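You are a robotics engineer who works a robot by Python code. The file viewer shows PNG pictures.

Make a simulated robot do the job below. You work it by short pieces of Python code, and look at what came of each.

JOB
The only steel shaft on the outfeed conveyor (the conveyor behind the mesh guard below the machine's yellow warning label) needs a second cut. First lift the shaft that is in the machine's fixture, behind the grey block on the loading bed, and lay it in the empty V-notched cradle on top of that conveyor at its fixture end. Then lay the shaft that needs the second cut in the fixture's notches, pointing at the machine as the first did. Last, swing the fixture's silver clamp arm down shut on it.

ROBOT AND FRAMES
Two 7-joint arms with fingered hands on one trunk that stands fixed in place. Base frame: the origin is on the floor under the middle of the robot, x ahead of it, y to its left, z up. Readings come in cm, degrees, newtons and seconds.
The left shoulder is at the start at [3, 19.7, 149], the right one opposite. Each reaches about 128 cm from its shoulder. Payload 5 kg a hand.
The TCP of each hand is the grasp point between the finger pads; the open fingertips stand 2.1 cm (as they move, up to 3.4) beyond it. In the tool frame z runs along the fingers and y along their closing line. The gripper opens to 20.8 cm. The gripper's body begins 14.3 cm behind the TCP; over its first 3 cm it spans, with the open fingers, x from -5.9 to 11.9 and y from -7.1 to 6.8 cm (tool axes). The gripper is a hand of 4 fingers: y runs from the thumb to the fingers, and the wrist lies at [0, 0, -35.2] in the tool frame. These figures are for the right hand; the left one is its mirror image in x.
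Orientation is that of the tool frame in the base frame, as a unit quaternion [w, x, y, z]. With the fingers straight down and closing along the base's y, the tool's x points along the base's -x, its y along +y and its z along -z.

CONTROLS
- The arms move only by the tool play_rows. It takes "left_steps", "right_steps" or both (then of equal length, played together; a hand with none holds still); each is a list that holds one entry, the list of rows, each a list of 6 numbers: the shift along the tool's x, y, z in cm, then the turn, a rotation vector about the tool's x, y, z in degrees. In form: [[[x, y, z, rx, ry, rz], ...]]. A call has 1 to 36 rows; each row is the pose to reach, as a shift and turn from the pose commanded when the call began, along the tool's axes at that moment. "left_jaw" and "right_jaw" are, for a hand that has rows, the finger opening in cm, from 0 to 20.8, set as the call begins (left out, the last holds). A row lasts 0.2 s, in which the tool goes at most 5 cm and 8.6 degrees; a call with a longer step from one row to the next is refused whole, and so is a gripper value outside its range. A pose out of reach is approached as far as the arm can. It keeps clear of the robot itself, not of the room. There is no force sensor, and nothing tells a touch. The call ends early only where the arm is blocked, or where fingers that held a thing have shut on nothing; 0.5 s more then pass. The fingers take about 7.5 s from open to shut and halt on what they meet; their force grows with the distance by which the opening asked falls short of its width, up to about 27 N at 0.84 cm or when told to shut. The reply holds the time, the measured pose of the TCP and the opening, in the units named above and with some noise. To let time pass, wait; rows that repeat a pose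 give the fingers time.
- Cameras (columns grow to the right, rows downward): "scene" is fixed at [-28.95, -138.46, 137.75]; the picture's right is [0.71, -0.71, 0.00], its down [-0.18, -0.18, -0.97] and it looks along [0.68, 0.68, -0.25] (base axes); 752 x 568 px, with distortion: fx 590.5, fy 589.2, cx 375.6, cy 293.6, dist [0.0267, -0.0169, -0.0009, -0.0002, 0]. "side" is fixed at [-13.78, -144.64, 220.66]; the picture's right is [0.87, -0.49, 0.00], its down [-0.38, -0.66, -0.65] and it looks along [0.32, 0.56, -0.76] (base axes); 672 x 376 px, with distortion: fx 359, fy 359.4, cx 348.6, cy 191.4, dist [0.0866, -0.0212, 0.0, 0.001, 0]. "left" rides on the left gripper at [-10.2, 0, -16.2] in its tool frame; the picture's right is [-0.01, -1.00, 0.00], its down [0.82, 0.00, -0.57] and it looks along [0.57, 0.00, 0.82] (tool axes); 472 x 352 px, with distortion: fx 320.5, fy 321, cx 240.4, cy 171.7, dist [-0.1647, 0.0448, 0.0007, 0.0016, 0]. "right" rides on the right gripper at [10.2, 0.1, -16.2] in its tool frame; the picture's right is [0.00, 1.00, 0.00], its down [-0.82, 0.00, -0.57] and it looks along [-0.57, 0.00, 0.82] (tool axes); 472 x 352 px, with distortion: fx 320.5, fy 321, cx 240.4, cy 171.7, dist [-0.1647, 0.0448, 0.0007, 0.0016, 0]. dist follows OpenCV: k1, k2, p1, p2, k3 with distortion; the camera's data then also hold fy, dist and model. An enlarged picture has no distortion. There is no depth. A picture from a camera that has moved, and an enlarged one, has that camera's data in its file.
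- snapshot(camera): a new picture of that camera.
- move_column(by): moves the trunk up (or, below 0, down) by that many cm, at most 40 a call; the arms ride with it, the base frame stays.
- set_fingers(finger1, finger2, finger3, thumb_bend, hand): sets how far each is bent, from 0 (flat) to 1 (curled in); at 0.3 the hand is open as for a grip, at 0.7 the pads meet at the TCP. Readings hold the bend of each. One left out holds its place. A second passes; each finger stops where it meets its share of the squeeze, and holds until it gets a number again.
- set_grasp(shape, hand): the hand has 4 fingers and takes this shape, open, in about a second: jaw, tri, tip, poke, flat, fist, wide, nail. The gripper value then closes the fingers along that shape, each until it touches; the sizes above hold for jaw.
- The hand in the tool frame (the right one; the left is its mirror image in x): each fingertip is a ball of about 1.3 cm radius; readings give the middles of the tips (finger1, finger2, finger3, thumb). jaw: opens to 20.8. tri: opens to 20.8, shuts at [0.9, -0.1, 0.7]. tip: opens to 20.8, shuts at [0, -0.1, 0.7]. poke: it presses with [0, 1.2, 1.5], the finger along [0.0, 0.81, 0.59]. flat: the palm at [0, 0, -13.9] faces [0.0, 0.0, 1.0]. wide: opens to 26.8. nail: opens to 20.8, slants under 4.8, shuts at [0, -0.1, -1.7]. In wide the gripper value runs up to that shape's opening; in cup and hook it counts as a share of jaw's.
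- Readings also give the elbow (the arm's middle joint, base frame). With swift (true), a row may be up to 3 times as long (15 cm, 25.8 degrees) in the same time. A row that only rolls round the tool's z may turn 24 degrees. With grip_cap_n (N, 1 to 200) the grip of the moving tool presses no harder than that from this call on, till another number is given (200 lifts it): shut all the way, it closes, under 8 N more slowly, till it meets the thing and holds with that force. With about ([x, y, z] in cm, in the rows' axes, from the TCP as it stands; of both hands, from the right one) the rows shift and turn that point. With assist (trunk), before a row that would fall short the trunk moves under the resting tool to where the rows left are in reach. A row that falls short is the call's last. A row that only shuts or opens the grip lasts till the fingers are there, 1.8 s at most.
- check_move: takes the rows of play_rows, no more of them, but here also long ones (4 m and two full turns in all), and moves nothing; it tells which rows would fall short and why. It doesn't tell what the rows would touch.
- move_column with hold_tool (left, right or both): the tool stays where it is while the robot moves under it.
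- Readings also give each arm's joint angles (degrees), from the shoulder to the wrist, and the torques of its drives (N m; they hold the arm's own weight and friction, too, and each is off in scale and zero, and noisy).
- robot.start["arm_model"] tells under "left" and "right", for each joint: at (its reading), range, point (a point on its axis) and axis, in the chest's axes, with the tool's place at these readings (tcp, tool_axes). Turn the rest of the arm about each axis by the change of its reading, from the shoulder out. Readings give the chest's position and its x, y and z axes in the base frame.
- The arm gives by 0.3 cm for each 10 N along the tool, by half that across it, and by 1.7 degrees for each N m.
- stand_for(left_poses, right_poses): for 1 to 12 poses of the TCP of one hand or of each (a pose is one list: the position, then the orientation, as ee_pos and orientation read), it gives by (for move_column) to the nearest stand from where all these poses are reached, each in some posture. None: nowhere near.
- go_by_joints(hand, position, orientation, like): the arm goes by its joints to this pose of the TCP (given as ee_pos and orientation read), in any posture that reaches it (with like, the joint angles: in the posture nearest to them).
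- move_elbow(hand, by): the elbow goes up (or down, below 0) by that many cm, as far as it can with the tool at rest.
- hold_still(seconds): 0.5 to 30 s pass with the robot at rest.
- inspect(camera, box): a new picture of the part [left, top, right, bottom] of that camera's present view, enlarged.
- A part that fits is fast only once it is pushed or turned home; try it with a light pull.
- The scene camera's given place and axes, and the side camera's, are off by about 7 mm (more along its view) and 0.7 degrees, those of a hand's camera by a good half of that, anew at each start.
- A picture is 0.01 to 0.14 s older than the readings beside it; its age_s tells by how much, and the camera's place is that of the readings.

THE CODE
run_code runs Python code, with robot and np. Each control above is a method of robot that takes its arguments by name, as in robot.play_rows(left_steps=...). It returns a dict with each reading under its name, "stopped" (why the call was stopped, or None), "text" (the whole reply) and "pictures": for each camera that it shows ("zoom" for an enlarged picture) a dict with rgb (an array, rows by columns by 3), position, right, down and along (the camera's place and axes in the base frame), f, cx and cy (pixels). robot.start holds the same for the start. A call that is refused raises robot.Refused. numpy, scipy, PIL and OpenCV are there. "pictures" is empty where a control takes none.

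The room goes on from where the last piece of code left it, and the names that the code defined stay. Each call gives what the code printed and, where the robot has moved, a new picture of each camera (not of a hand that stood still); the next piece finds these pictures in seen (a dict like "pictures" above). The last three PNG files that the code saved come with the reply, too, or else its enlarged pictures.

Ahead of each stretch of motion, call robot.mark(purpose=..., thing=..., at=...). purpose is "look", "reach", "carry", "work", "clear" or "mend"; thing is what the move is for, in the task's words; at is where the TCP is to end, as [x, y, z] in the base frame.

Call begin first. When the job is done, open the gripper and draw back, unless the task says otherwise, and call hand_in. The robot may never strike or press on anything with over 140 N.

Request:
begin()

```text
The code runs in /workdir/runs/start0.
time: 0.0
left_ee_pos: [75.64, -2.83, 130.52]
left_orientation: [-0.001, 0.0, 1.0, 0.0]
left_finger_gap: 20.79
left_shape: jaw
left_bend: [0.3, 0.3, 0.3, 0.3]
left_fingertips: [[-3.67, 11.66, 0.73], [0.02, 11.69, 0.74], [3.7, 11.72, 0.82], [-0.07, -12.03, 0.62]]
left_joint angles: [-24.2, 47.2, -6.7, 76.8, -15.6, 63.8, 117.3]
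left_joint torques: [-22.32, -33.9, 6.25, -26.54, 0.19, 0.3, 0.16]
left_elbow: [38.09, 15.44, 181.62]
right_ee_pos: [4.49, -76.1, 139.11]
right_orientation: [0.0, 0.0, 1.0, 0.001]
right_finger_gap: 20.79
right_shape: jaw
right_bend: [0.3, 0.3, 0.3, 0.3]
right_fingertips: [[3.78, 11.58, 0.9], [0.07, 11.53, 0.99], [-3.69, 11.65, 0.96], [-0.06, -11.86, 0.57]]
right_joint angles: [-15.0, -42.4, -63.1, 106.9, -51.6, 80.4, -133.2]
right_joint torques: [3.37, 20.84, 18.92, -14.35, 0.19, 0.28, 0.04]
right_elbow: [-25.77, -43.29, 179.38]
trunk travel left (down, up): [-34.2, 14.8]
chest position: [0.28, -0.36, 148.75]
chest axes: [[1.0, 0.0002, -0.002], [-0.0002, 1.0, 0.0024], [0.002, -0.0024, 1.0]]
at 0 s; pictures: scene, right, left, side
```

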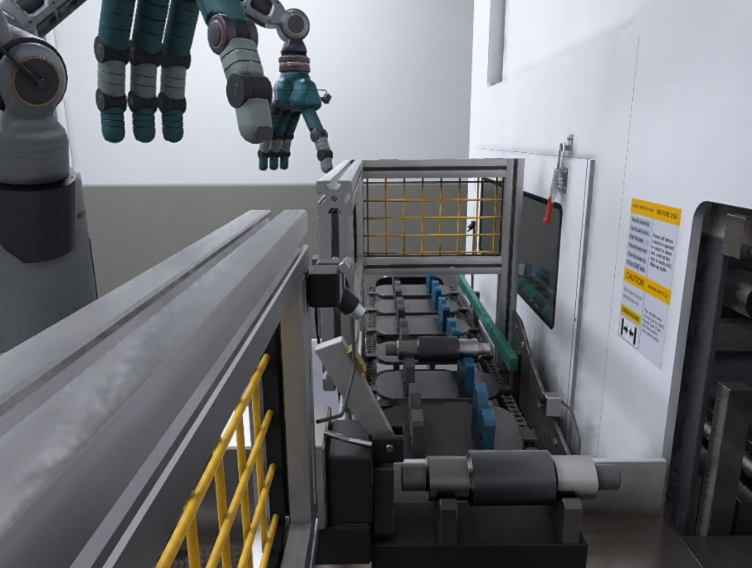

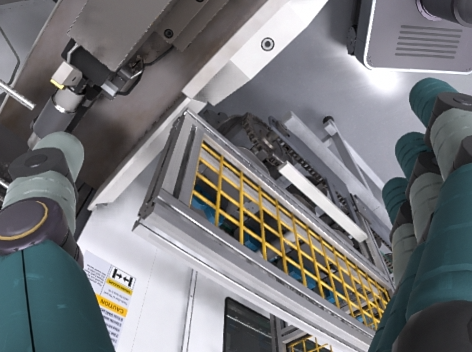

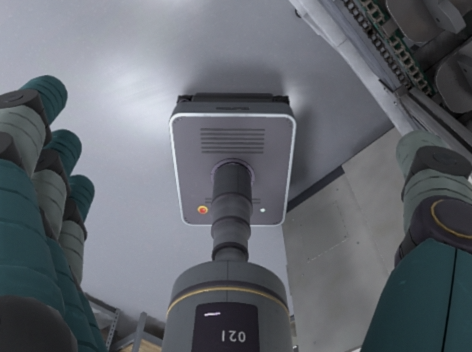

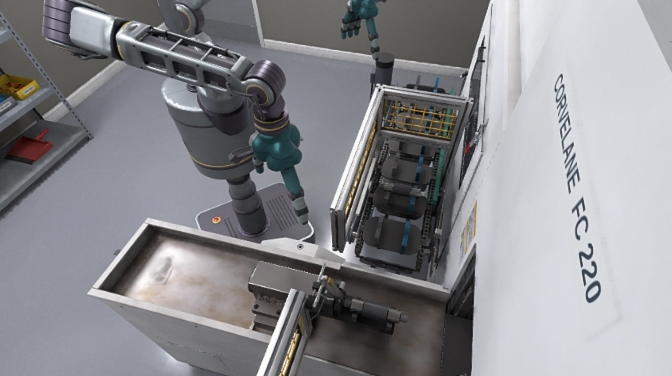

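```python
from PIL import Image
import json
print({k:(v if k not in('pictures','text') else None) for k,v in robot.start.items()})
for k,p in robot.start['pictures'].items():
    print(k,{a:b for a,b in p.items() if a!='rgb'})
Z={}
def zoom(name,cam,box):
    r=robot.inspect(camera=cam,box=box)
    p=r['pictures']['zoom']; Z[name]=p
    Image.fromarray(p['rgb']).save(name+'.png')
    print(name,p['rgb'].shape,{a:b for a,b in p.items() if a!='rgb'})
    return p
zoom('s1','scene',[300,320,640,568])
zoom('s2','scene',[340,250,560,470])
zoom('d1','side',[270,240,430,360])
```

```text
{'stopped': None, 'text': None, 'time': 0.0, 'left_ee_pos': [75.64, -2.83, 130.52], 'left_orientation': [-0.001, 0.0, 1.0, 0.0], 'left_finger_gap': 20.79, 'left_shape': 'jaw', 'left_bend': [0.3, 0.3, 0.3, 0.3], 'left_fingertips': [[-3.67, 11.66, 0.73], [0.02, 11.69, 0.74], [3.7, 11.72, 0.82], [-0.07, -12.03, 0.62]], 'left_joint angles': [-24.2, 47.2, -6.7, 76.8, -15.6, 63.8, 117.3], 'left_joint torques': [-22.32, -33.9, 6.25, -26.54, 0.19, 0.3, 0.16], 'left_elbow': [38.09, 15.44, 181.62], 'right_ee_pos': [4.49, -76.1, 139.11], 'right_orientation': [0.0, 0.0, 1.0, 0.001], 'right_finger_gap': 20.79, 'right_shape': 'jaw', 'right_bend': [0.3, 0.3, 0.3, 0.3], 'right_fingertips': [[3.78, 11.58, 0.9], [0.07, 11.53, 0.99], [-3.69, 11.65, 0.96], [-0.06, -11.86, 0.57]], 'right_joint angles': [-15.0, -42.4, -63.1, 106.9, -51.6, 80.4, -133.2], 'right_joint torques': [3.37, 20.84, 18.92, -14.35, 0.19, 0.28, 0.04], 'right_elbow': [-25.77, -43.29, 179.38], 'trunk travel left (down, up)': [-34.2, 14.8], 'chest position': [0.28, -0.36, 148.75], 'chest axes': [[1.0, 0.0002, -0.002], [-0.0002, 1.0, 0.0024], [0.002, -0.0024, 1.0]], 'pictures': None, 'arm_model': {'left': {'at': [-24.24, 47.23, -6.66, 76.75, -15.57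, 63.78, 117.27], 'range': [[-129.0, 129.0], [-84.0, 118.0], [-147.0, 147.0], [2.0, 147.0], [-164.0, 164.0], [-115.0, 115.0], [-172.0, 172.0]], 'point': [[2.73, 13.9, -16.58], [2.7, 20.04, 0.13], [12.29, 19.35, 10.79], [37.52, 15.95, 32.97], [50.96, 10.32, 30.52], [74.96, -2.06, 17.39], [74.98, -2.09, 10.39]], 'axis': [[-0.0019, 0.3451, 0.9386], [0.4111, 0.8558, -0.3139], [-0.6679, 0.0485, -0.7427], [0.3364, 0.9098, -0.2432], [-0.7992, 0.4124, 0.4372], [0.4578, 0.8891, -0.0018], [-0.0038, 0.004, 1.0]], 'slides': [False, False, False, False, False, False, False], 'tcp': [75.09, -2.2, -17.82], 'tool_axes': [[-1.0, -0.0005, -0.0038], [-0.0005, 1.0, -0.004], [0.0038, -0.004, -1.0]]}, 'right': {'at': [-15.01, -42.41, -63.1, 106.92, -51.64, 80.42, -133.18], 'range': [[-129.0, 129.0], [-84.0, 118.0], [-147.0, 147.0], [2.0, 147.0], [-164.0, 164.0], [-115.0, 115.0], [-172.0, 172.0]], 'point': [[2.73, -13.27, -16.51], [2.7, -19.33, 0.22], [-6.67, -25.3, 9.31], [-26.14, -42.81, 30.63], [-17.96, -55.11, 30.99], [3.64, -75.4, 26.14], [3.67, -75.42, 19.14]], 'axis': [[0.0019, 0.3407, -0.9402], [-0.2597, 0.9081, 0.3285], [-0.6527, -0.4158, 0.6334], [0.5173, 0.3663, 0.7735], [0.7196, -0.6754, -0.1614], [0.6843, 0.7292, -0.0006], [0.0033, -0.0039, -1.0]], 'slides': [False, False, False, False, False, False, False], 'tcp': [3.76, -75.53, -9.07], 'tool_axes': [[-1.0, 0.0001, -0.0033], [0.0001, 1.0, -0.0039], [0.0033, -0.0039, -1.0]]}}}
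scene {'position': array([ -28.95, -138.46,  137.75]), 'right': array([ 0.7069, -0.7073,  0.    ]), 'down': array([-0.1793, -0.1792, -0.9673]), 'along': array([ 0.6842,  0.6838, -0.2535]), 'f': 590.5, 'cx': 375.6, 'cy': 293.6, 'fy': 589.2, 'dist': array([ 0.0267, -0.0169, -0.0009, -0.0002,  0.    ]), 'model': 'radial', 'age_s': 0.036}
right {'position': array([ -5.88, -76.24, 155.32]), 'right': array([0.0045, 1.    , 0.0015]), 'down': array([ 0.8212, -0.0045,  0.5705]), 'along': array([ 0.5705, -0.0014, -0.8212]), 'f': 320.5, 'cx': 240.4, 'cy': 171.7, 'fy': 321.0, 'dist': array([-0.1647,  0.0448,  0.0007,  0.0016,  0.    ]), 'model': 'radial', 'age_s': 0.046}
left {'position': array([ 86.  ,  -2.84, 146.62]), 'right': array([ 4.4e-03, -1.0e+00, -4.0e-04]), 'down': array([-0.8205, -0.0039,  0.5717]), 'along': array([-0.5717, -0.0022, -0.8205]), 'f': 320.5, 'cx': 240.4, 'cy': 171.7, 'fy': 321.0, 'dist': array([-0.1647,  0.0448,  0.0007,  0.0016,  0.    ]), 'model': 'radial', 'age_s': 0.05}
side {'position': array([ -13.78, -144.64,  220.66]), 'right': array([ 0.8702, -0.4927,  0.    ]), 'down': array([-0.3758, -0.6637, -0.6467]), 'along': array([ 0.3186,  0.5628, -0.7627]), 'f': 359.0, 'cx': 348.6, 'cy': 191.4, 'fy': 359.4, 'dist': array([ 0.0866, -0.0212,  0.    ,  0.001 ,  0.    ]), 'model': 'radial', 'age_s': 0.023}
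s1 (567, 752, 3) {'position': array([ -28.95, -138.46,  137.75]), 'right': array([ 0.7069, -0.7073,  0.    ]), 'down': array([-0.1793, -0.1792, -0.9673]), 'along': array([ 0.6842,  0.6838, -0.2535]), 'f': 1310.6, 'cx': 167.6, 'cy': -49.8, 'age_s': 0.036}
s2 (567, 752, 3) {'position': array([ -28.95, -138.46,  137.75]), 'right': array([ 0.7069, -0.7073,  0.    ]), 'down': array([-0.1793, -0.1792, -0.9673]), 'along': array([ 0.6842,  0.6838, -0.2535]), 'f': 1521.5, 'cx': 184.8, 'cy': 112.4, 'age_s': 0.036}
d1 (378, 672, 3) {'position': array([ -13.78, -144.64,  220.66]), 'right': array([ 0.8702, -0.4927,  0.    ]), 'down': array([-0.3758, -0.6637, -0.6467]), 'along': array([ 0.3186,  0.5628, -0.7627]), 'f': 1155.5, 'cx': 331.7, 'cy': -155.3, 'age_s': 0.023}
at 0 s; pictures: s1.png, s2.png, d1.png
```

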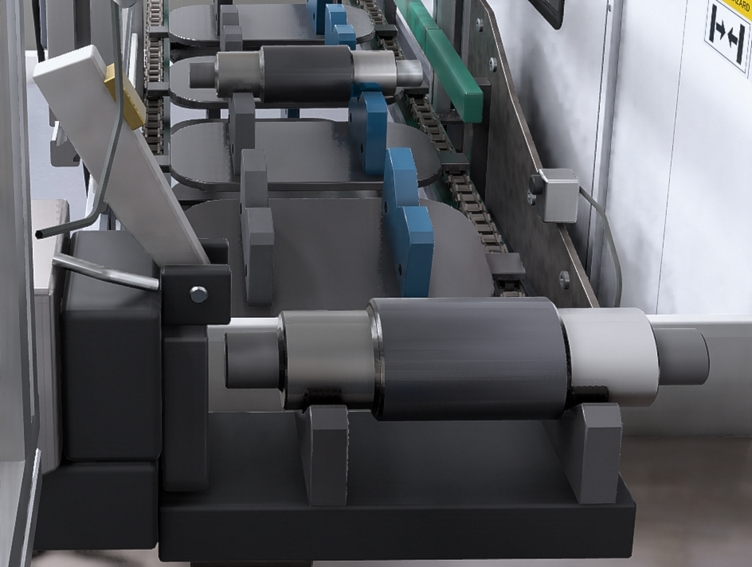

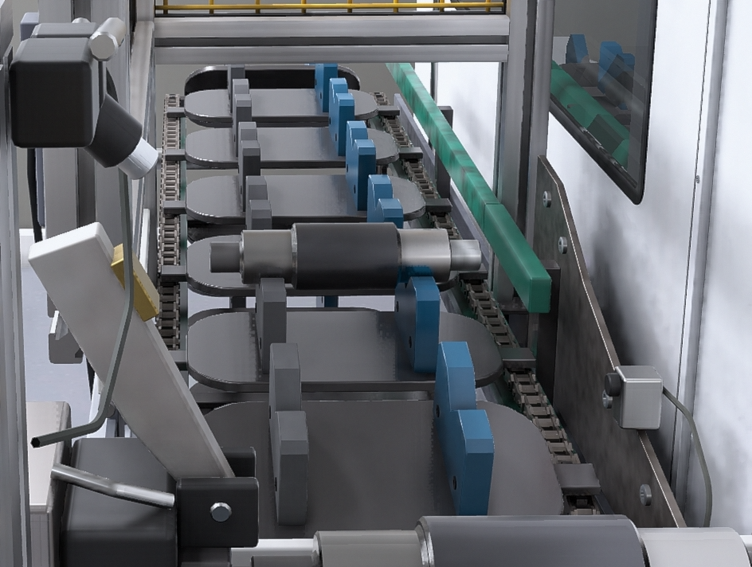

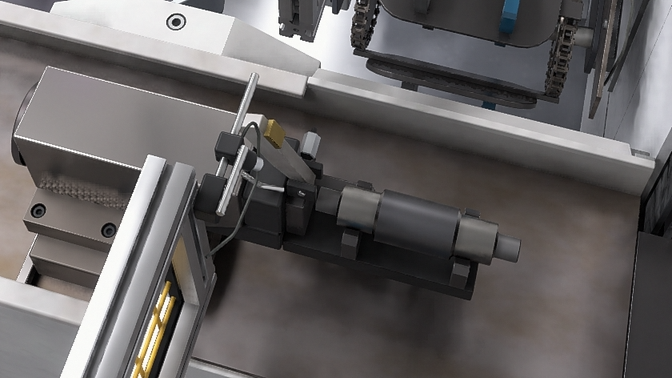

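```python
zoom('d2','side',[330,160,470,280])
zoom('d3','side',[300,265,412,340])
zoom('d4','side',[310,70,500,290])
```

```text
d2 (378, 672, 3) {'position': array([ -13.78, -144.64,  220.66]), 'right': array([ 0.8702, -0.4927,  0.    ]), 'down': array([-0.3758, -0.6637, -0.6467]), 'along': array([ 0.3186,  0.5628, -0.7627]), 'f': 1135.6, 'cx': 175.3, 'cy': 99.0, 'age_s': 0.023}
d3 (378, 672, 3) {'position': array([ -13.78, -144.64,  220.66]), 'right': array([ 0.8702, -0.4927,  0.    ]), 'down': array([-0.3758, -0.6637, -0.6467]), 'along': array([ 0.3186,  0.5628, -0.7627]), 'f': 1847.7, 'cx': 298.4, 'cy': -376.1, 'age_s': 0.023}
d4 (378, 672, 3) {'position': array([ -13.78, -144.64,  220.66]), 'right': array([ 0.8702, -0.4927,  0.    ]), 'down': array([-0.3758, -0.6637, -0.6467]), 'along': array([ 0.3186,  0.5628, -0.7627]), 'f': 622.4, 'cx': 240.1, 'cy': 208.0, 'age_s': 0.023}
at 0 s; pictures: d2.png, d3.png, d4.png
```

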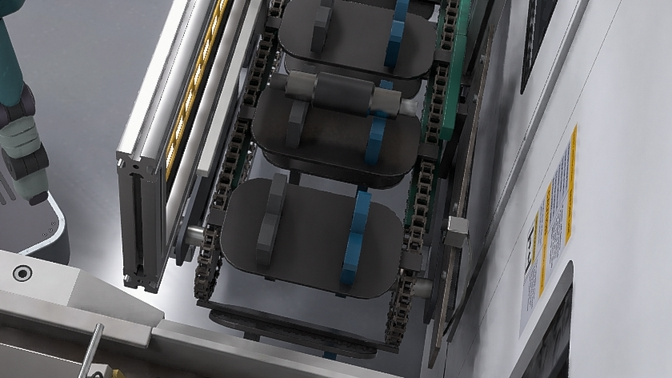

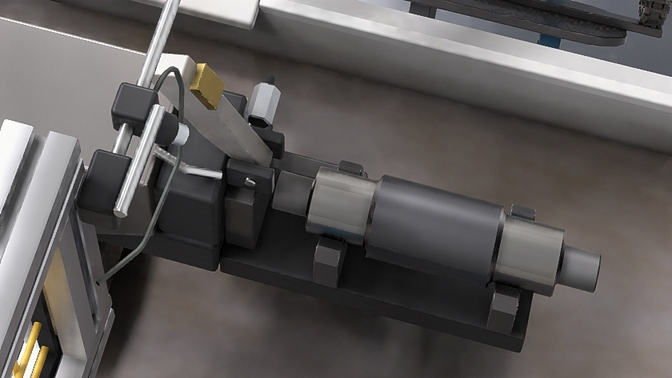

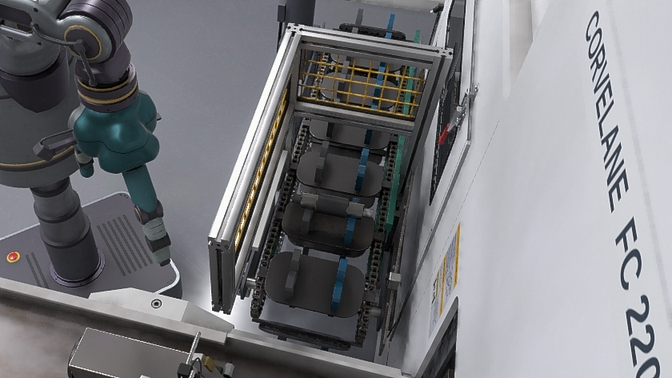

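```python
zoom('r1','right',[0,0,200,180])
zoom('s3','scene',[375,305,505,395])
zoom('s4','scene',[295,325,445,505])
```

```text
r1 (351, 472, 3) {'position': array([ -5.88, -76.24, 155.32]), 'right': array([0.0045, 1.    , 0.0015]), 'down': array([ 0.8212, -0.0045,  0.5705]), 'along': array([ 0.5705, -0.0014, -0.8212]), 'f': 543.2, 'cx': 479.1, 'cy': 335.5, 'age_s': 0.046}
s3 (567, 752, 3) {'position': array([ -28.95, -138.46,  137.75]), 'right': array([ 0.7069, -0.7073,  0.    ]), 'down': array([-0.1793, -0.1792, -0.9673]), 'along': array([ 0.6842,  0.6838, -0.2535]), 'f': 3419.2, 'cx': 3.2, 'cy': -43.8, 'age_s': 0.036}
s4 (567, 752, 3) {'position': array([ -28.95, -138.46,  137.75]), 'right': array([ 0.7069, -0.7073,  0.    ]), 'down': array([-0.1793, -0.1792, -0.9673]), 'along': array([ 0.6842,  0.6838, -0.2535]), 'f': 1861.4, 'cx': 393.5, 'cy': -99.4, 'age_s': 0.036}
at 0 s; pictures: r1.png, s3.png, s4.png
```

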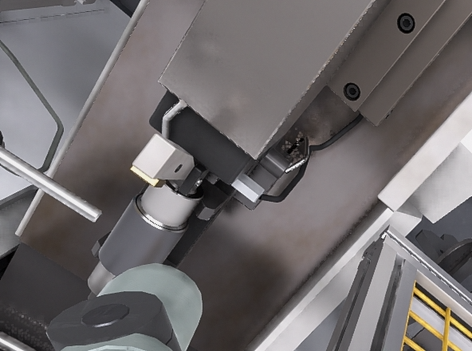

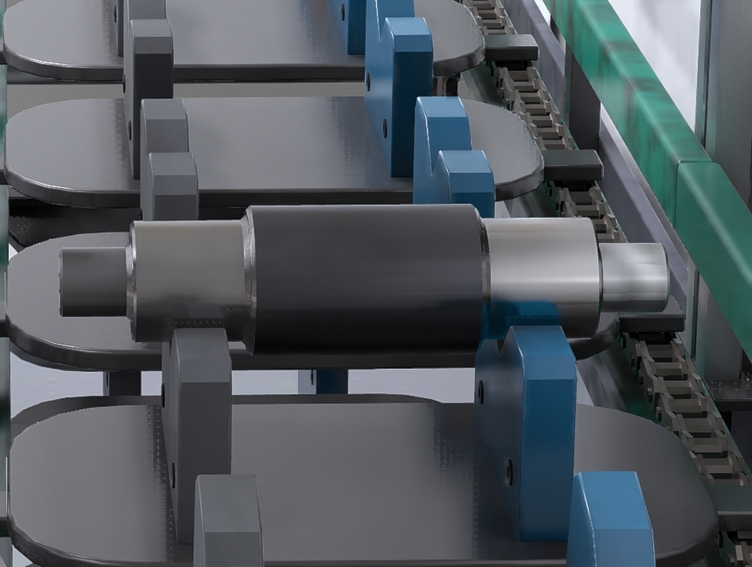

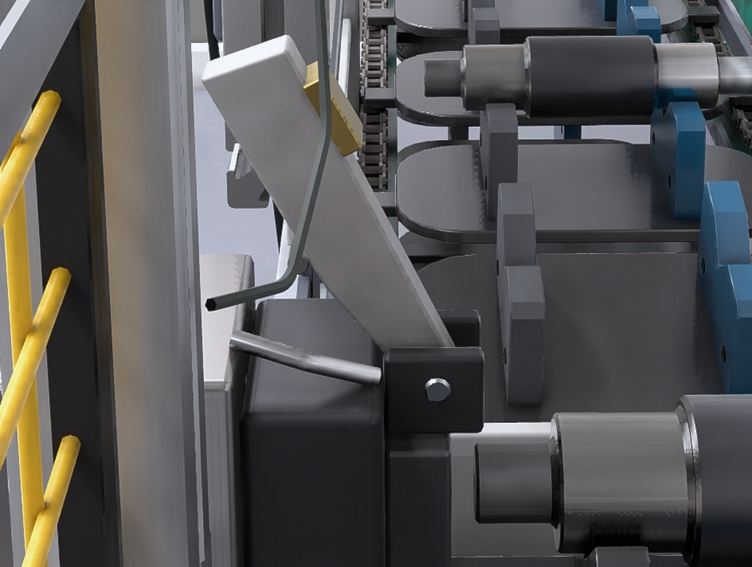

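```python
import cv2
np.set_printoptions(precision=2,suppress=True)
for k,p in robot.start['pictures'].items(): Z[k]=p
def ray(p,uv):
    if isinstance(p,str): p=Z[p]
    fy=p.get('fy',p['f'])
    if 'dist' in p:
        K=np.array([[p['f'],0,p['cx']],[0,fy,p['cy']],[0,0,1]])
        x,y=cv2.undistortPointsIter(np.array([[uv]],float),K,np.array(p['dist']),None,None,(3,100,1e-9))[0,0]
    else: x,y=(uv[0]-p['cx'])/p['f'],(uv[1]-p['cy'])/fy
    d=p['along']+x*p['right']+y*p['down']
    return np.array(p['position'],float),d/np.linalg.norm(d)
def proj(p,P):
    if isinstance(p,str): p=Z[p]
    P=np.atleast_2d(P)-p['position']
    z=P@p['along'];x=P@p['right']/z;y=P@p['down']/z
    if 'dist' in p:
        k1,k2,p1,p2,k3=p['dist'];r2=x*x+y*y;s=1+k1*r2+k2*r2*r2
        x,y=x*s+2*p1*x*y+p2*(r2+2*x*x),y*s+p1*(r2+2*y*y)+2*p2*x*y
    return np.c_[p['f']*x+p['cx'],p.get('fy',p['f'])*y+p['cy']]
def tri(*obs):
    A=np.zeros((3,3));b=np.zeros(3);R=[ray(*o) for o in obs]
    for o,d in R:
        M=np.eye(3)-np.outer(d,d);A+=M;b+=M@o
    P=np.linalg.solve(A,b)
    return P,[round(float(np.linalg.norm(np.cross(P-o,d))),2) for o,d in R]
def onz(p,uv,z):
    o,d=ray(p,uv);return o+d*(z-o[2])/d[2]
pts={
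'A_left':[('s1',(226,359)),('d3',(277,190))],
'A_right':[('s1',(706,356)),('d3',(598,273))],
'A_bodyL':[('s1',(378,358)),('d3',(376,213))],
'A_bodyR':[('s1',(558,357)),('d3',(497,246))],
'B_left':[('s3',(61,283)),('d2',(272,81))],
'B_right':[('s3',(667,277)),('d2',(416,109))],
'pin':[('s4',(437,390)),('d3',(250,182))],
'fixVL_near_top':[('s1',(329,409)),('d3',(331,243))],
'fixVR_near_top':[('s1',(601,407)),('d3',(507,290))],
'c1_blue_near_top':[('s2',(473,413)),('d2',(352,255))],
'c1_blue_far_top':[('s2',(453,344)),('d2',(364,196))],
'c1_grey_near_top':[('s2',(290,413)),('d2',(265,238))],
'c1_grey_far_top':[('s2',(285,345)),('d2',(281,178))],
}
for k,o in pts.items(): print(k,*tri(*o))
zoom('d5','side',[355,205,430,260])
zoom('d6','side',[365,165,440,220])
zoom('s5','scene',[390,360,520,460])
```

```text
A_left [  10.23 -101.5   104.45] [1.18, 1.18]
A_right [  24.66 -117.13  105.49] [1.56, 1.56]
A_bodyL [  14.96 -106.37  104.7 ] [1.38, 1.38]
A_bodyR [  20.31 -112.33  105.15] [1.48, 1.48]
B_left [ 53.03 -57.65  95.83] [1.3, 1.3]
B_right [ 67.6  -73.02  96.42] [1.6, 1.6]
pin [   8.17 -101.72  108.61] [1.13, 1.13]
fixVL_near_top [  11.72 -106.17  103.46] [1.34, 1.34]
fixVR_near_top [  19.54 -114.83  104.19] [1.55, 1.55]
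c1_blue_near_top [ 46.09 -87.61  95.01] [1.31, 1.31]
c1_blue_far_top [ 52.55 -81.29  95.87] [1.44, 1.44]
c1_grey_near_top [ 37.72 -79.66  95.07] [1.17, 1.17]
c1_grey_far_top [ 44.71 -72.9   95.54] [1.31, 1.31]
d5 (378, 672, 3) {'position': array([ -13.78, -144.64,  220.66]), 'right': array([ 0.87, -0.49,  0.  ]), 'down': array([-0.38, -0.66, -0.65]), 'along': array([ 0.32,  0.56, -0.76]), 'f': 2473.4, 'cx': 35.1, 'cy': -93.0, 'age_s': 0.023}
d6 (378, 672, 3) {'position': array([ -13.78, -144.64,  220.66]), 'right': array([ 0.87, -0.49,  0.  ]), 'down': array([-0.38, -0.66, -0.65]), 'along': array([ 0.32,  0.56, -0.76]), 'f': 2469.8, 'cx': -33.0, 'cy': 181.1, 'age_s': 0.023}
s5 (567, 752, 3) {'position': array([ -28.95, -138.46,  137.75]), 'right': array([ 0.71, -0.71,  0.  ]), 'down': array([-0.18, -0.18, -0.97]), 'along': array([ 0.68,  0.68, -0.25]), 'f': 3348.1, 'cx': -73.6, 'cy': -377.1, 'age_s': 0.036}
at 0 s; pictures: d5.png, d6.png, s5.png
```

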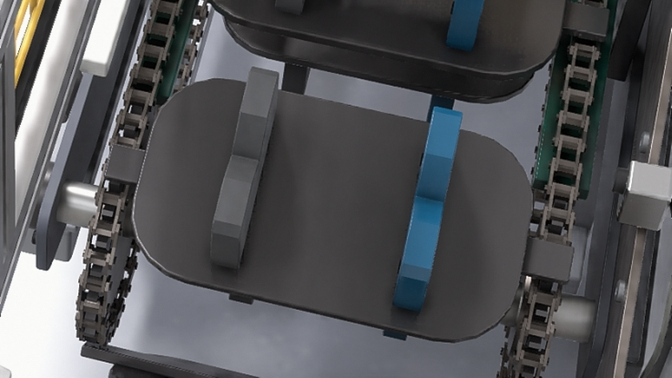

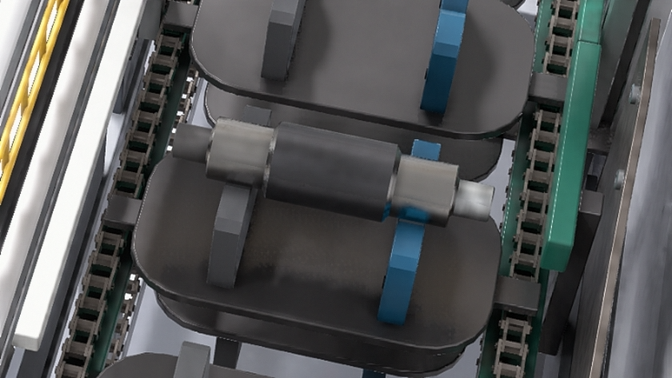

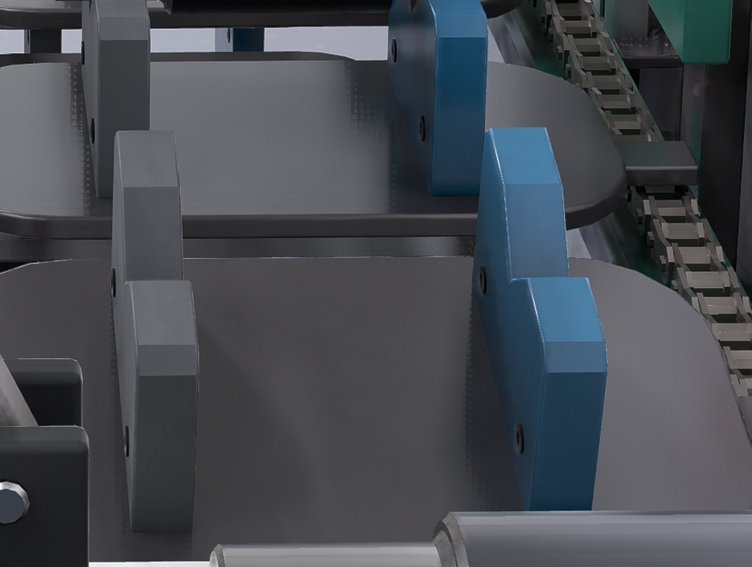

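```python
from scipy.spatial.transform import Rotation as Rot
def q2R(q): return Rot.from_quat([q[1],q[2],q[3],q[0]]).as_matrix()
def R2q(R):
    q=Rot.from_matrix(R).as_quat(); return [float(q[3]),float(q[0]),float(q[1]),float(q[2])]
def tips(r,h): return np.array(r[h+'_ee_pos'])+np.array(r[h+'_fingertips'])@q2R(r[h+'_orientation']).T
TR=tips(robot.start,'right');TL=tips(robot.start,'left')
def over(name,P,rad=None,out=None,scale=1):
    p=Z[name];im=cv2.resize(p['rgb'],None,fx=scale,fy=scale,interpolation=cv2.INTER_CUBIC).copy()
    for X in np.atleast_2d(P):
        z=(X-p['position'])@p['along']
        if z<=0: continue
        uv=(proj(p,X)[0]+.5)*scale-.5
        if np.abs(uv).max()>1e4: continue
        c=tuple(int(round(a*16)) for a in uv)
        cv2.circle(im,c,24,(255,0,0),-1,cv2.LINE_AA,4)
        if rad: cv2.circle(im,c,int(16*scale*rad*p['f']/z),(255,0,0),1,cv2.LINE_AA,4)
    Image.fromarray(im).save((out or name)+'.png')
zoom('t1','scene',[85,60,345,200]);over('t1',np.r_[TR,TL],1.3)
zoom('t2','side',[240,150,330,240]);over('t2',np.r_[TR,TL],1.3)
zoom('t3','side',[320,0,410,70]);over('t3',np.r_[TR,TL],1.3)
for n in('t1','t2','t3'):print(proj(n,np.r_[TR,TL]))
```

```text
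t1 (567, 752, 3) {'position': array([ -28.95, -138.46,  137.75]), 'right': array([ 0.71, -0.71,  0.  ]), 'down': array([-0.18, -0.18, -0.97]), 'along': array([ 0.68,  0.68, -0.25]), 'f': 1718.8, 'cx': 840.4, 'cy': 758.0, 'age_s': 0.036}
t2 (378, 672, 3) {'position': array([ -13.78, -144.64,  220.66]), 'right': array([ 0.87, -0.49,  0.  ]), 'down': array([-0.38, -0.66, -0.65]), 'along': array([ 0.32,  0.56, -0.76]), 'f': 1509.8, 'cx': 601.7, 'cy': 173.7, 'age_s': 0.023}
t3 (378, 672, 3) {'position': array([ -13.78, -144.64,  220.66]), 'right': array([ 0.87, -0.49,  0.  ]), 'down': array([-0.38, -0.66, -0.65]), 'along': array([ 0.32,  0.56, -0.76]), 'f': 2017.8, 'cx': 245.4, 'cy': 1051.1, 'age_s': 0.023}
[[ 79.02 295.43]
 [167.64 298.03]
 [249.37 297.66]
 [479.03 283.79]
 [571.6  387.63]
 [541.81 388.81]
 [511.27 390.73]
 [694.31 395.78]]
[[ 241.38  102.4 ]
 [ 288.41   85.88]
 [ 333.96   66.98]
 [ 421.59  303.26]
 [ 645.61 -462.26]
 [ 619.45 -455.04]
 [ 593.02 -447.19]
 [ 724.86 -366.22]]
[[-236.16  955.8 ]
 [-173.3   933.73]
 [-112.43  908.47]
 [   4.69 1224.25]
 [ 304.09  201.16]
 [ 269.12  210.82]
 [ 233.8   221.31]
 [ 410.    329.52]]
at 0 s; pictures: t1.png, t2.png, t3.png
```

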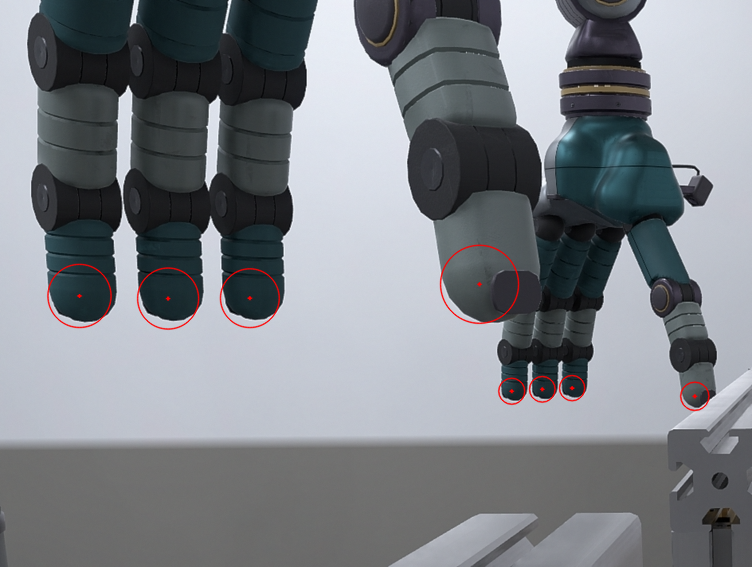

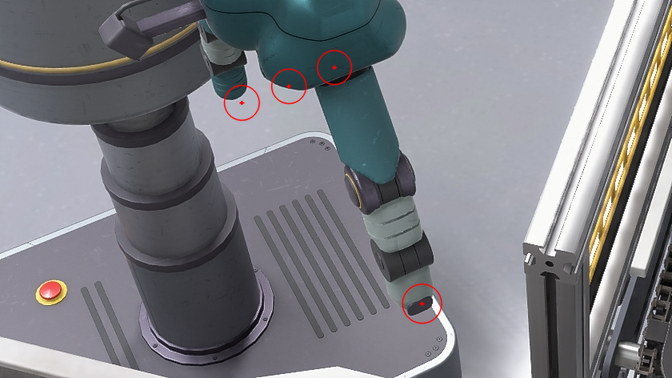

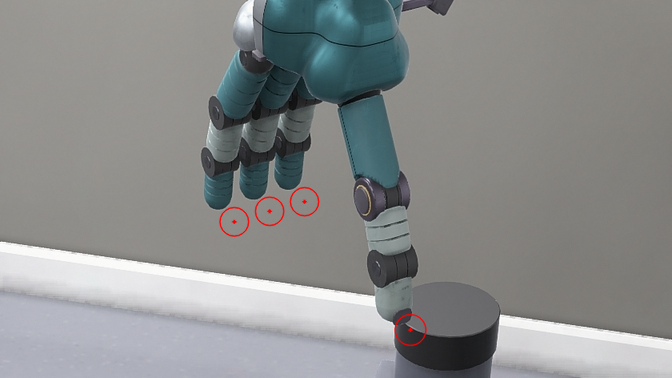

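```python
zoom('r2','right',[20,30,160,135])
zoom('r3','right',[110,20,310,250])
zoom('r4','right',[60,220,240,352])
```

```text
r2 (351, 472, 3) {'position': array([ -5.88, -76.24, 155.32]), 'right': array([0., 1., 0.]), 'down': array([ 0.82, -0.  ,  0.57]), 'along': array([ 0.57, -0.  , -0.82]), 'f': 907.1, 'cx': 702.8, 'cy': 453.3, 'age_s': 0.046}
r3 (351, 472, 3) {'position': array([ -5.88, -76.24, 155.32]), 'right': array([0., 1., 0.]), 'down': array([ 0.82, -0.  ,  0.57]), 'along': array([ 0.57, -0.  , -0.82]), 'f': 461.2, 'cx': 284.4, 'cy': 233.7, 'age_s': 0.046}
r4 (351, 472, 3) {'position': array([ -5.88, -76.24, 155.32]), 'right': array([0., 1., 0.]), 'down': array([ 0.82, -0.  ,  0.57]), 'along': array([ 0.57, -0.  , -0.82]), 'f': 739.4, 'cx': 468.9, 'cy': -111.8, 'age_s': 0.046}
at 0 s; pictures: r2.png, r3.png, r4.png
```

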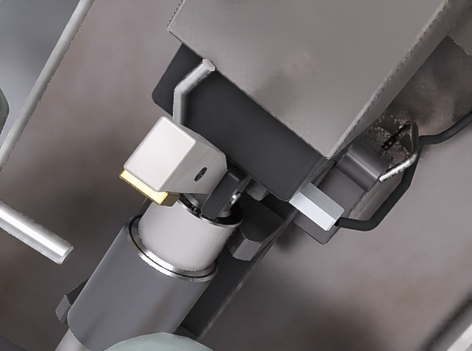

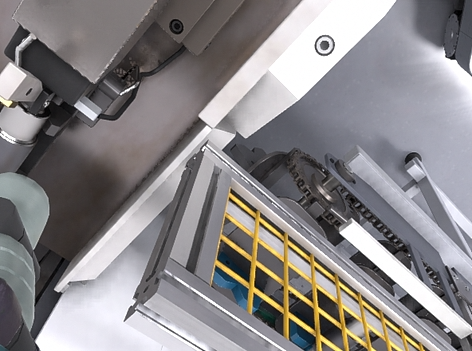

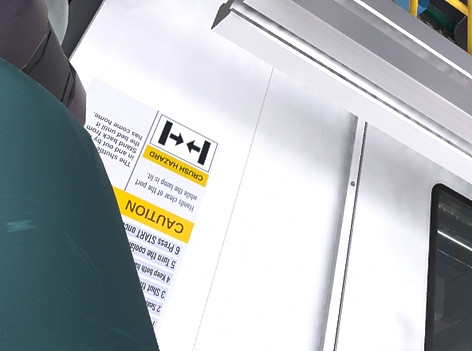

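```python
zoom('s6','scene',[230,140,430,340])
zoom('s7','scene',[590,180,720,380])
zoom('d7','side',[430,195,500,270])
```

```text
s6 (567, 752, 3) {'position': array([ -28.95, -138.46,  137.75]), 'right': array([ 0.71, -0.71,  0.  ]), 'down': array([-0.18, -0.18, -0.97]), 'along': array([ 0.68,  0.68, -0.25]), 'f': 1674.1, 'cx': 504.8, 'cy': 435.2, 'age_s': 0.036}
s7 (567, 752, 3) {'position': array([ -28.95, -138.46,  137.75]), 'right': array([ 0.71, -0.71,  0.  ]), 'down': array([-0.18, -0.18, -0.97]), 'along': array([ 0.68,  0.68, -0.25]), 'f': 1677.5, 'cx': -350.2, 'cy': 321.6, 'age_s': 0.036}
d7 (378, 672, 3) {'position': array([ -13.78, -144.64,  220.66]), 'right': array([ 0.87, -0.49,  0.  ]), 'down': array([-0.38, -0.66, -0.65]), 'along': array([ 0.32,  0.56, -0.76]), 'f': 1825.9, 'cx': -248.3, 'cy': -18.3, 'age_s': 0.023}
at 0 s; pictures: s6.png, s7.png, d7.png
```

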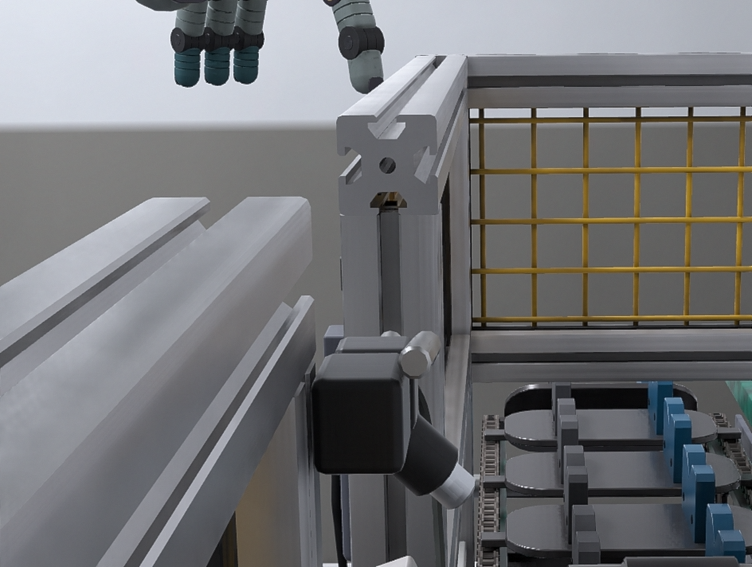

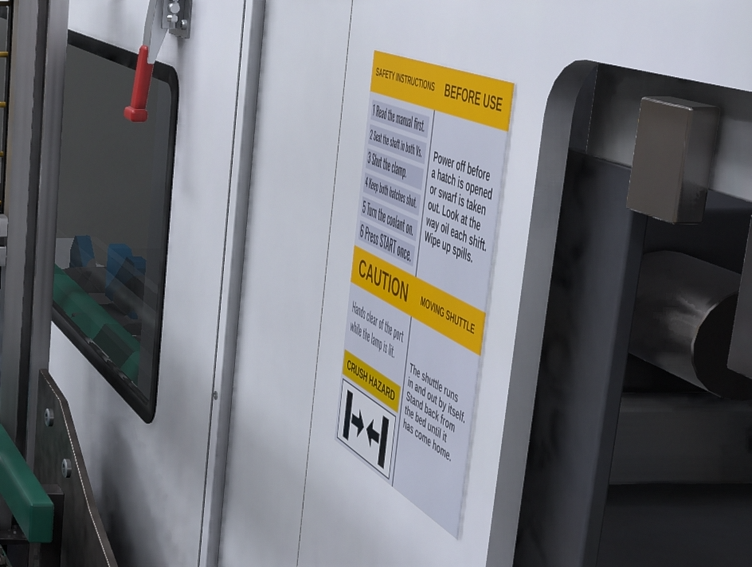

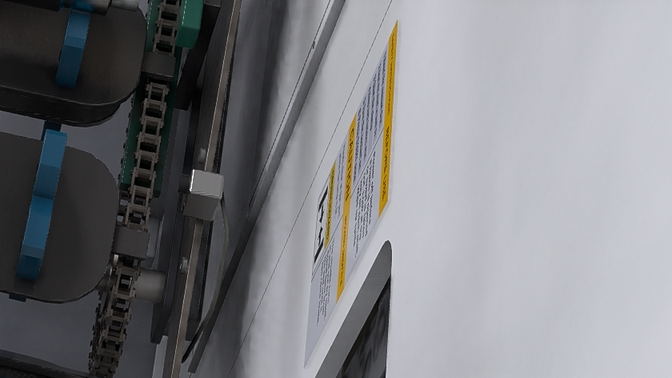

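```python
from scipy.optimize import least_squares
def camof(n):
    if n in CAM: return CAM[n]
    return {'s':'scene','d':'side','r':'right','l':'left'}[n[0]]
CAM={'t1':'scene','t2':'side','t3':'side','side':'side','scene':'scene'}
OBS=dict(pts)
for k in list(OBS):
    if k.startswith(('c1','fixV','A_body')): OBS.pop(k)
OBS.update({
'labTF':[('s7',(374,50)),('d7',(398,19))],
'labTN':[('s7',(514,83)),('d7',(388,203))],
'cauFT':[('s7',(354,245)),('r4',(188,244)),('d7',(356,114))],
'cauFB':[('s7',(350,282)),('r4',(194,223))],
'cauNB':[('s7',(481,355)),('d7',(337,301))],
'crFT':[('s7',(345,349)),('r4',(205,187))],
'crNB':[('s7',(397,412)),('r4',(147,144))],
'screw':[('d1',(176,21)),('r3',(324,45))],
'ghole':[('s6',(387,165)),('t2',(549,264))],
'rod':[('s6',(415,362)),('d3',(120,213))],
'dscrew':[('s7',(215,395)),('r4',(353,183))],
'rod2':[('d1',(255,74)),('r2',(66,254))],
'bFT':[('s5',(516,128)),('d5',(448,110))],
'gFT':[('s5',(144,131)),('d5',(264,69))],
})
KN=[('t1',(83,290),TR[0],3),('t1',(171,291),TR[1],3),('t1',(253,292),TR[2],3),
('t1',(573,384),TL[0],2),('t1',(544,386),TL[1],2),('t1',(514,387),TL[2],2),
('t3',(288,176),TL[0],3),('t3',(253,186),TL[1],3),('t3',(218,196),TL[2],3),('t2',(230,83),TR[0],3)]
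# equal coordinates in the machine frame: (a,b,axes,sigma)
EQ=[('A_left','A_right',[1,2],.15),('B_left','B_right',[1,2],.15),('labTF','labTN',[0,2],.05),('labTF','cauFT',[0,1],.05),('labTF','cauFB',[0,1],.05),('labTN','cauNB',[0,1],.05),('cauFB','cauNB',[2],.05),('crFT','labTF',[0],.05),('crNB','labTF',[0],.05),('bFT','gFT',[1,2],.1)]
# lines: (pic,p1,p2,axis)
LN=[('s1',(163,560),(631,557),0),('s6',(337,118),(420,56),1),('s6',(436,116),(467,56),1),('s6',(470,56),(750,53),0),('s6',(0,287),(152,199),1),('s7',(352,2),(297,565),2),('r4',(273,66),(193,350),2),('d1',(0,28),(303,98),0)]
def corr(n,x):
    p=Z[n];i=['scene','side','right','left'].index(camof(n));d=x[6*i:6*i+6]
    B=np.c_[p['right'],p['down'],p['along']]
    B2=B@Rot.from_rotvec(np.radians(d[3:])).as_matrix()
    q=dict(p);q.update(position=p['position']+B@d[:3],right=B2[:,0],down=B2[:,1],along=B2[:,2]);return q
def Mf(th):
    t=np.radians(th);return np.array([[np.cos(t),np.sin(t),0],[-np.sin(t),np.cos(t),0],[0,0,1]])
def pxs(n): return max(1.0,Z[n]['f']/{'scene':590,'side':359,'right':320,'left':320}[camof(n)]*0.3)
def BA(verbose=True):
    global X,M,PT
    names=list(OBS)
    x0=np.r_[np.zeros(24),-45,np.concatenate([tri(*OBS[k])[0] for k in names])]
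    def res(x,lab=False):
        C={};r=[];L=[]
        def c(n):
            if n not in C:C[n]=corr(n,x)
            return C[n]
        def add(v,l): 
            v=np.atleast_1d(v);r.extend(v);L.extend([l]*len(v))
        add(x[:24]/np.array([.45,.45,.8,.45,.45,.45]*2+[.25,.25,.4,.25,.25,.25]*2),'prior')
        Mm=Mf(x[24]);P=dict(zip(names,x[25:].reshape(-1,3)))
        for k in names:
            for n,uv in OBS[k]: add((proj(c(n),P[k])[0]-uv)/pxs(n)/(2 if k[:2] in('A_','B_') else 1),k+n)
        for n,uv,Q,s in KN: add((proj(c(n),Q)[0]-uv)/s,'kn'+n)
        for a,b,ax,s in EQ: add((Mm@(P[a]-P[b]))[ax]/s,a+b)
        for n,a,b,ax in LN:
            nn=np.cross(ray(c(n),a)[1],ray(c(n),b)[1]);ln=np.linalg.norm(nn)
            add(nn@Mm[ax]/ln/(2*pxs(n)/np.hypot(*(np.array(a)-b))),'ln'+n)
        return (np.array(r),L) if lab else np.array(r)
    s=least_squares(res,x0);X=s.x;M=Mf(X[24]);PT={k:M@p for k,p in zip(names,X[25:].reshape(-1,3))}
    sd=np.sqrt(np.diag(np.linalg.inv(s.jac.T@s.jac)))
    print(X[:24].reshape(4,6),X[24],sd[24],s.cost)
    r,L=res(X,True);print([(l,round(a,1)) for a,l in zip(r,L) if abs(a)>2])
    if verbose:
        for i,k in enumerate(names): print(k,PT[k],sd[25+3*i:28+3*i])
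BA()
```

```text
[[-0.47  0.18  0.68 -0.07 -0.06  0.39]
 [ 0.07  0.17 -0.74 -0.64  0.47 -0.04]
 [-0.06  0.02 -0.14  0.   -0.05 -0.06]
 [ 0.   -0.   -0.   -0.    0.    0.  ]] -44.61725085891648 0.21878654641343495 12.63838515161658
[('lnd1', np.float64(2.0))]
A_left [ 78.96 -66.61 104.97] [0.21 0.28 0.25]
A_right [100.28 -66.64 104.94] [0.28 0.27 0.25]
B_left [78.8  -5.64 95.91] [0.36 0.36 0.28]
B_right [99.96 -5.63 95.92] [0.43 0.31 0.28]
pin [ 77.67 -68.16 109.05] [0.17 0.25 0.19]
labTF [114.24 -31.1  128.62] [0.29 0.2  0.15]
labTN [114.24 -45.46 128.6 ] [0.27 0.22 0.15]
cauFT [114.24 -31.11 118.32] [0.29 0.2  0.18]
cauFB [114.23 -31.11 116.32] [0.29 0.2  0.18]
cauNB [114.25 -45.44 116.33] [0.27 0.23 0.18]
crFT [114.25 -31.23 112.61] [0.3  0.21 0.2 ]
crNB [114.22 -38.13 111.25] [0.29 0.22 0.2 ]
screw [ 55.26 -46.09  97.29] [0.2  0.3  0.64]
ghole [ 71.9  -50.08 130.77] [0.15 0.21 0.1 ]
rod [ 74.29 -79.49 129.  ] [0.14 0.25 0.12]
dscrew [113.44 -14.47 104.81] [0.4  0.22 0.23]
rod2 [ 72.77 -65.44 126.65] [0.14 0.2  0.21]
bFT [ 95.04 -21.34  95.4 ] [0.27 0.22 0.22]
gFT [ 83.42 -21.33  95.41] [0.23 0.23 0.22]
at 0 s; pictures: none, as the robot has not moved
```

```python
def C(n): return corr(n,X)
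def mray(n,uv):
    o,d=ray(C(n),uv);return M@o,M@d
def on(n,uv,ax,val):
    o,d=mray(n,uv);return o+d*(val-o[ax])/d[ax]
def mtri(*obs):
    P,e=tri(*[(C(n),uv) for n,uv in obs]);return M@P,e
def mproj(n,P): return proj(C(n),np.atleast_2d(P)@M)
def dist_axis(n,uv,v,z):
    o,d=mray(n,uv);nn=np.cross(d,[1,0,0]);nn/=np.linalg.norm(nn);return round(float(nn@(np.array([0,v,z])-o)),2)
print('A radii',[dist_axis('s1',uv,-66.62,104.95) for uv in [(460,297),(460,420),(330,311),(295,409),(250,329),(250,388),(680,328),(680,385)]])
print('A radii side',[dist_axis('d3',uv,-66.62,104.95) for uv in [(440,190),(425,272)]])
print('A u',[on('s1',(x,358),1,-66.62)[0].round(2) for x in (226,282,374,560,654,706)])
print('B radii',[dist_axis('s3',uv,-5.63,95.92) for uv in [(360,205),(360,354),(190,221),(150,342),(90,248),(90,316),(630,243),(630,311)]])
print('B u',[on('s3',(x,280),1,-5.63)[0].round(2) for x in (61,129,246,487,600,667)])
print('fix V', mtri(('s1',(329,407)),('d3',(333,239))),mtri(('s1',(600,404)),('d3',(508,286))))
print('fix V far',on('d3',(351,163),2,103.8),on('d3',(523,207),2,103.8))
print('c1 blue', mtri(('s5',(516,128)),('d5',(448,110))), mtri(('s5',(558,279)),('d5',(423,232))),mtri(('s5',(574,342)),('d5',(417,266))),mtri(('s5',(532,184)),('d5',(442,142))))
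print('c1 grey', mtri(('s5',(144,131)),('d5',(264,69))), mtri(('s5',(166,346)),('d5',(227,222))))
print('clamp',[on('s4',uv,1,-67.5) for uv in [(203,80),(288,53),(446,347),(385,345),(304,88),(318,82),(360,148),(345,155)]])
print('clamp tip',mtri(('s4',(288,53)),('r2',(124,166))),mtri(('s4',(203,80)),('r2',(162,116))),mtri(('s4',(289,35)),('r2',(159,189)),('d3',(192,57))),mtri(('s4',(208,62)),('r2',(196,139))))
print('sensor tip',mtri(('s6',(462,493)),('d3',(184,134))))
print('rod1 far',mtri(('s6',(428,342)),('d3',(159,106))))
print('near guard top far corner',mtri(('s6',(307,198)),('d1',(194,168))),mtri(('s6',(152,198)),('d1',(147,155))))
print('guard2 corners',on('s6',(337,118),1,-50.08),on('s6',(436,116),1,-50.08),on('s6',(467,56),2,133),on('d4',(450,52),2,133),on('d4',(290,27),2,133))
print('cable',mtri(('s4',(211,304)),('d3',(103,279))),mtri(('s4',(288,284)),('d3',(143,246))))
print('green',mtri(('s2',(540,278)),('d6',(560,245))))
print('cube',mtri(('s2',(643,381)),('d7',(205,196))))
print('red handle',mtri(('s7',(135,115)),('d4',(441,142))))
print('TCPs',M@robot.start['right_ee_pos'],M@robot.start['left_ee_pos'],M@[3,-19.7,149],M@[3,19.7,149])
zoom('s8','scene',[385,430,515,530]);zoom('s9','scene',[510,430,640,530]);zoom('d8','side',[296,255,366,315])
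```

```text
A radii [2.6, -2.61, 2.05, -2.09, 1.31, -1.19, 1.16, -1.26]
A radii side [2.57, -2.55]
A u [np.float64(78.95), np.float64(81.44), np.float64(85.53), np.float64(93.82), np.float64(98.02), np.float64(100.34)]
B radii [2.61, -2.58, 2.11, -2.09, 1.2, -1.17, 1.2, -1.17]
B u [np.float64(78.78), np.float64(81.16), np.float64(85.25), np.float64(93.68), np.float64(97.64), np.float64(99.99)]
fix V (array([ 83.29, -68.31, 103.68]), [0.05, 0.05]) (array([ 94.89, -68.53, 103.88]), [0.16, 0.16])
fix V far [ 83.15 -63.05 103.8 ] [ 94.74 -63.07 103.8 ]
c1 blue (array([ 95.01, -21.39,  95.43]), [0.02, 0.02]) (array([ 94.86, -29.82,  94.35]), [0.07, 0.07]) (array([ 94.97, -31.6 ,  93.27]), [0.02, 0.02]) (array([ 95.14, -23.12,  94.34]), [0.12, 0.12])
c1 grey (array([ 83.4 , -21.27,  95.39]), [0.03, 0.03]) (array([ 83.34, -31.53,  93.24]), [0.01, 0.01])
clamp [array([ 70.93, -67.5 , 118.72]), array([ 73.41, -67.5 , 119.52]), array([ 77.96, -67.5 , 110.11]), array([ 76.13, -67.5 , 110.2 ]), array([ 73.85, -67.5 , 118.44]), array([ 74.25, -67.5 , 118.62]), array([ 75.45, -67.5 , 116.56]), array([ 75.01, -67.5 , 116.35])]
clamp tip (array([ 73.39, -67.09, 119.38]), [0.01, 0.01]) (array([ 70.93, -67.08, 118.59]), [0.05, 0.05]) (array([ 73.42, -65.69, 119.36]), [0.1, 0.07, 0.13]) (array([ 70.9 , -65.69, 118.61]), [0.02, 0.02])
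sensor tip (array([ 75.23, -72.28, 123.58]), [0.02, 0.02])
rod1 far (array([ 74.31, -73.03, 128.17]), [0.04, 0.04])
near guard top far corner (array([ 71.73, -77.83, 132.69]), [0.04, 0.04]) (array([ 67.85, -77.77, 132.74]), [0.11, 0.11])
guard2 corners [ 69.94 -50.08 132.65] [ 73.91 -50.08 132.7 ] [ 74.33   8.82 133.  ] [109.    15.95 133.  ] [ 70.97  15.81 133.  ]
cable (array([ 72.24, -79.15, 117.51]), [0.1, 0.1]) (array([ 73.78, -76.49, 116.69]), [0.01, 0.01])
green (array([104.69,  -6.4 ,  94.23]), [0.08, 0.08])
cube (array([107.93, -22.86,  93.03]), [0.07, 0.07])
red handle (array([110.79,  -2.05, 121.33]), [0.08, 0.08])
TCPs [ 56.65 -51.02 139.11] [ 55.83  51.11 130.52] [ 15.97 -11.92 149.  ] [-11.7   16.13 149.  ]
s8 (567, 752, 3) {'position': array([ -28.95, -138.46,  137.75]), 'right': array([ 0.71, -0.71,  0.  ]), 'down': array([-0.18, -0.18, -0.97]), 'along': array([ 0.68,  0.68, -0.25]), 'f': 3356.4, 'cx': -46.0, 'cy': -775.7, 'age_s': 0.036}
s9 (567, 752, 3) {'position': array([ -28.95, -138.46,  137.75]), 'right': array([ 0.71, -0.71,  0.  ]), 'down': array([-0.18, -0.18, -0.97]), 'along': array([ 0.68,  0.68, -0.25]), 'f': 3350.9, 'cx': -750.5, 'cy': -772.5, 'age_s': 0.036}
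d8 (378, 672, 3) {'position': array([ -13.78, -144.64,  220.66]), 'right': array([ 0.87, -0.49,  0.  ]), 'down': array([-0.38, -0.66, -0.65]), 'along': array([ 0.32,  0.56, -0.76]), 'f': 2300.2, 'cx': 448.2, 'cy': -405.6, 'age_s': 0.023}
at 0 s; pictures: s8.png, s9.png, d8.png
```

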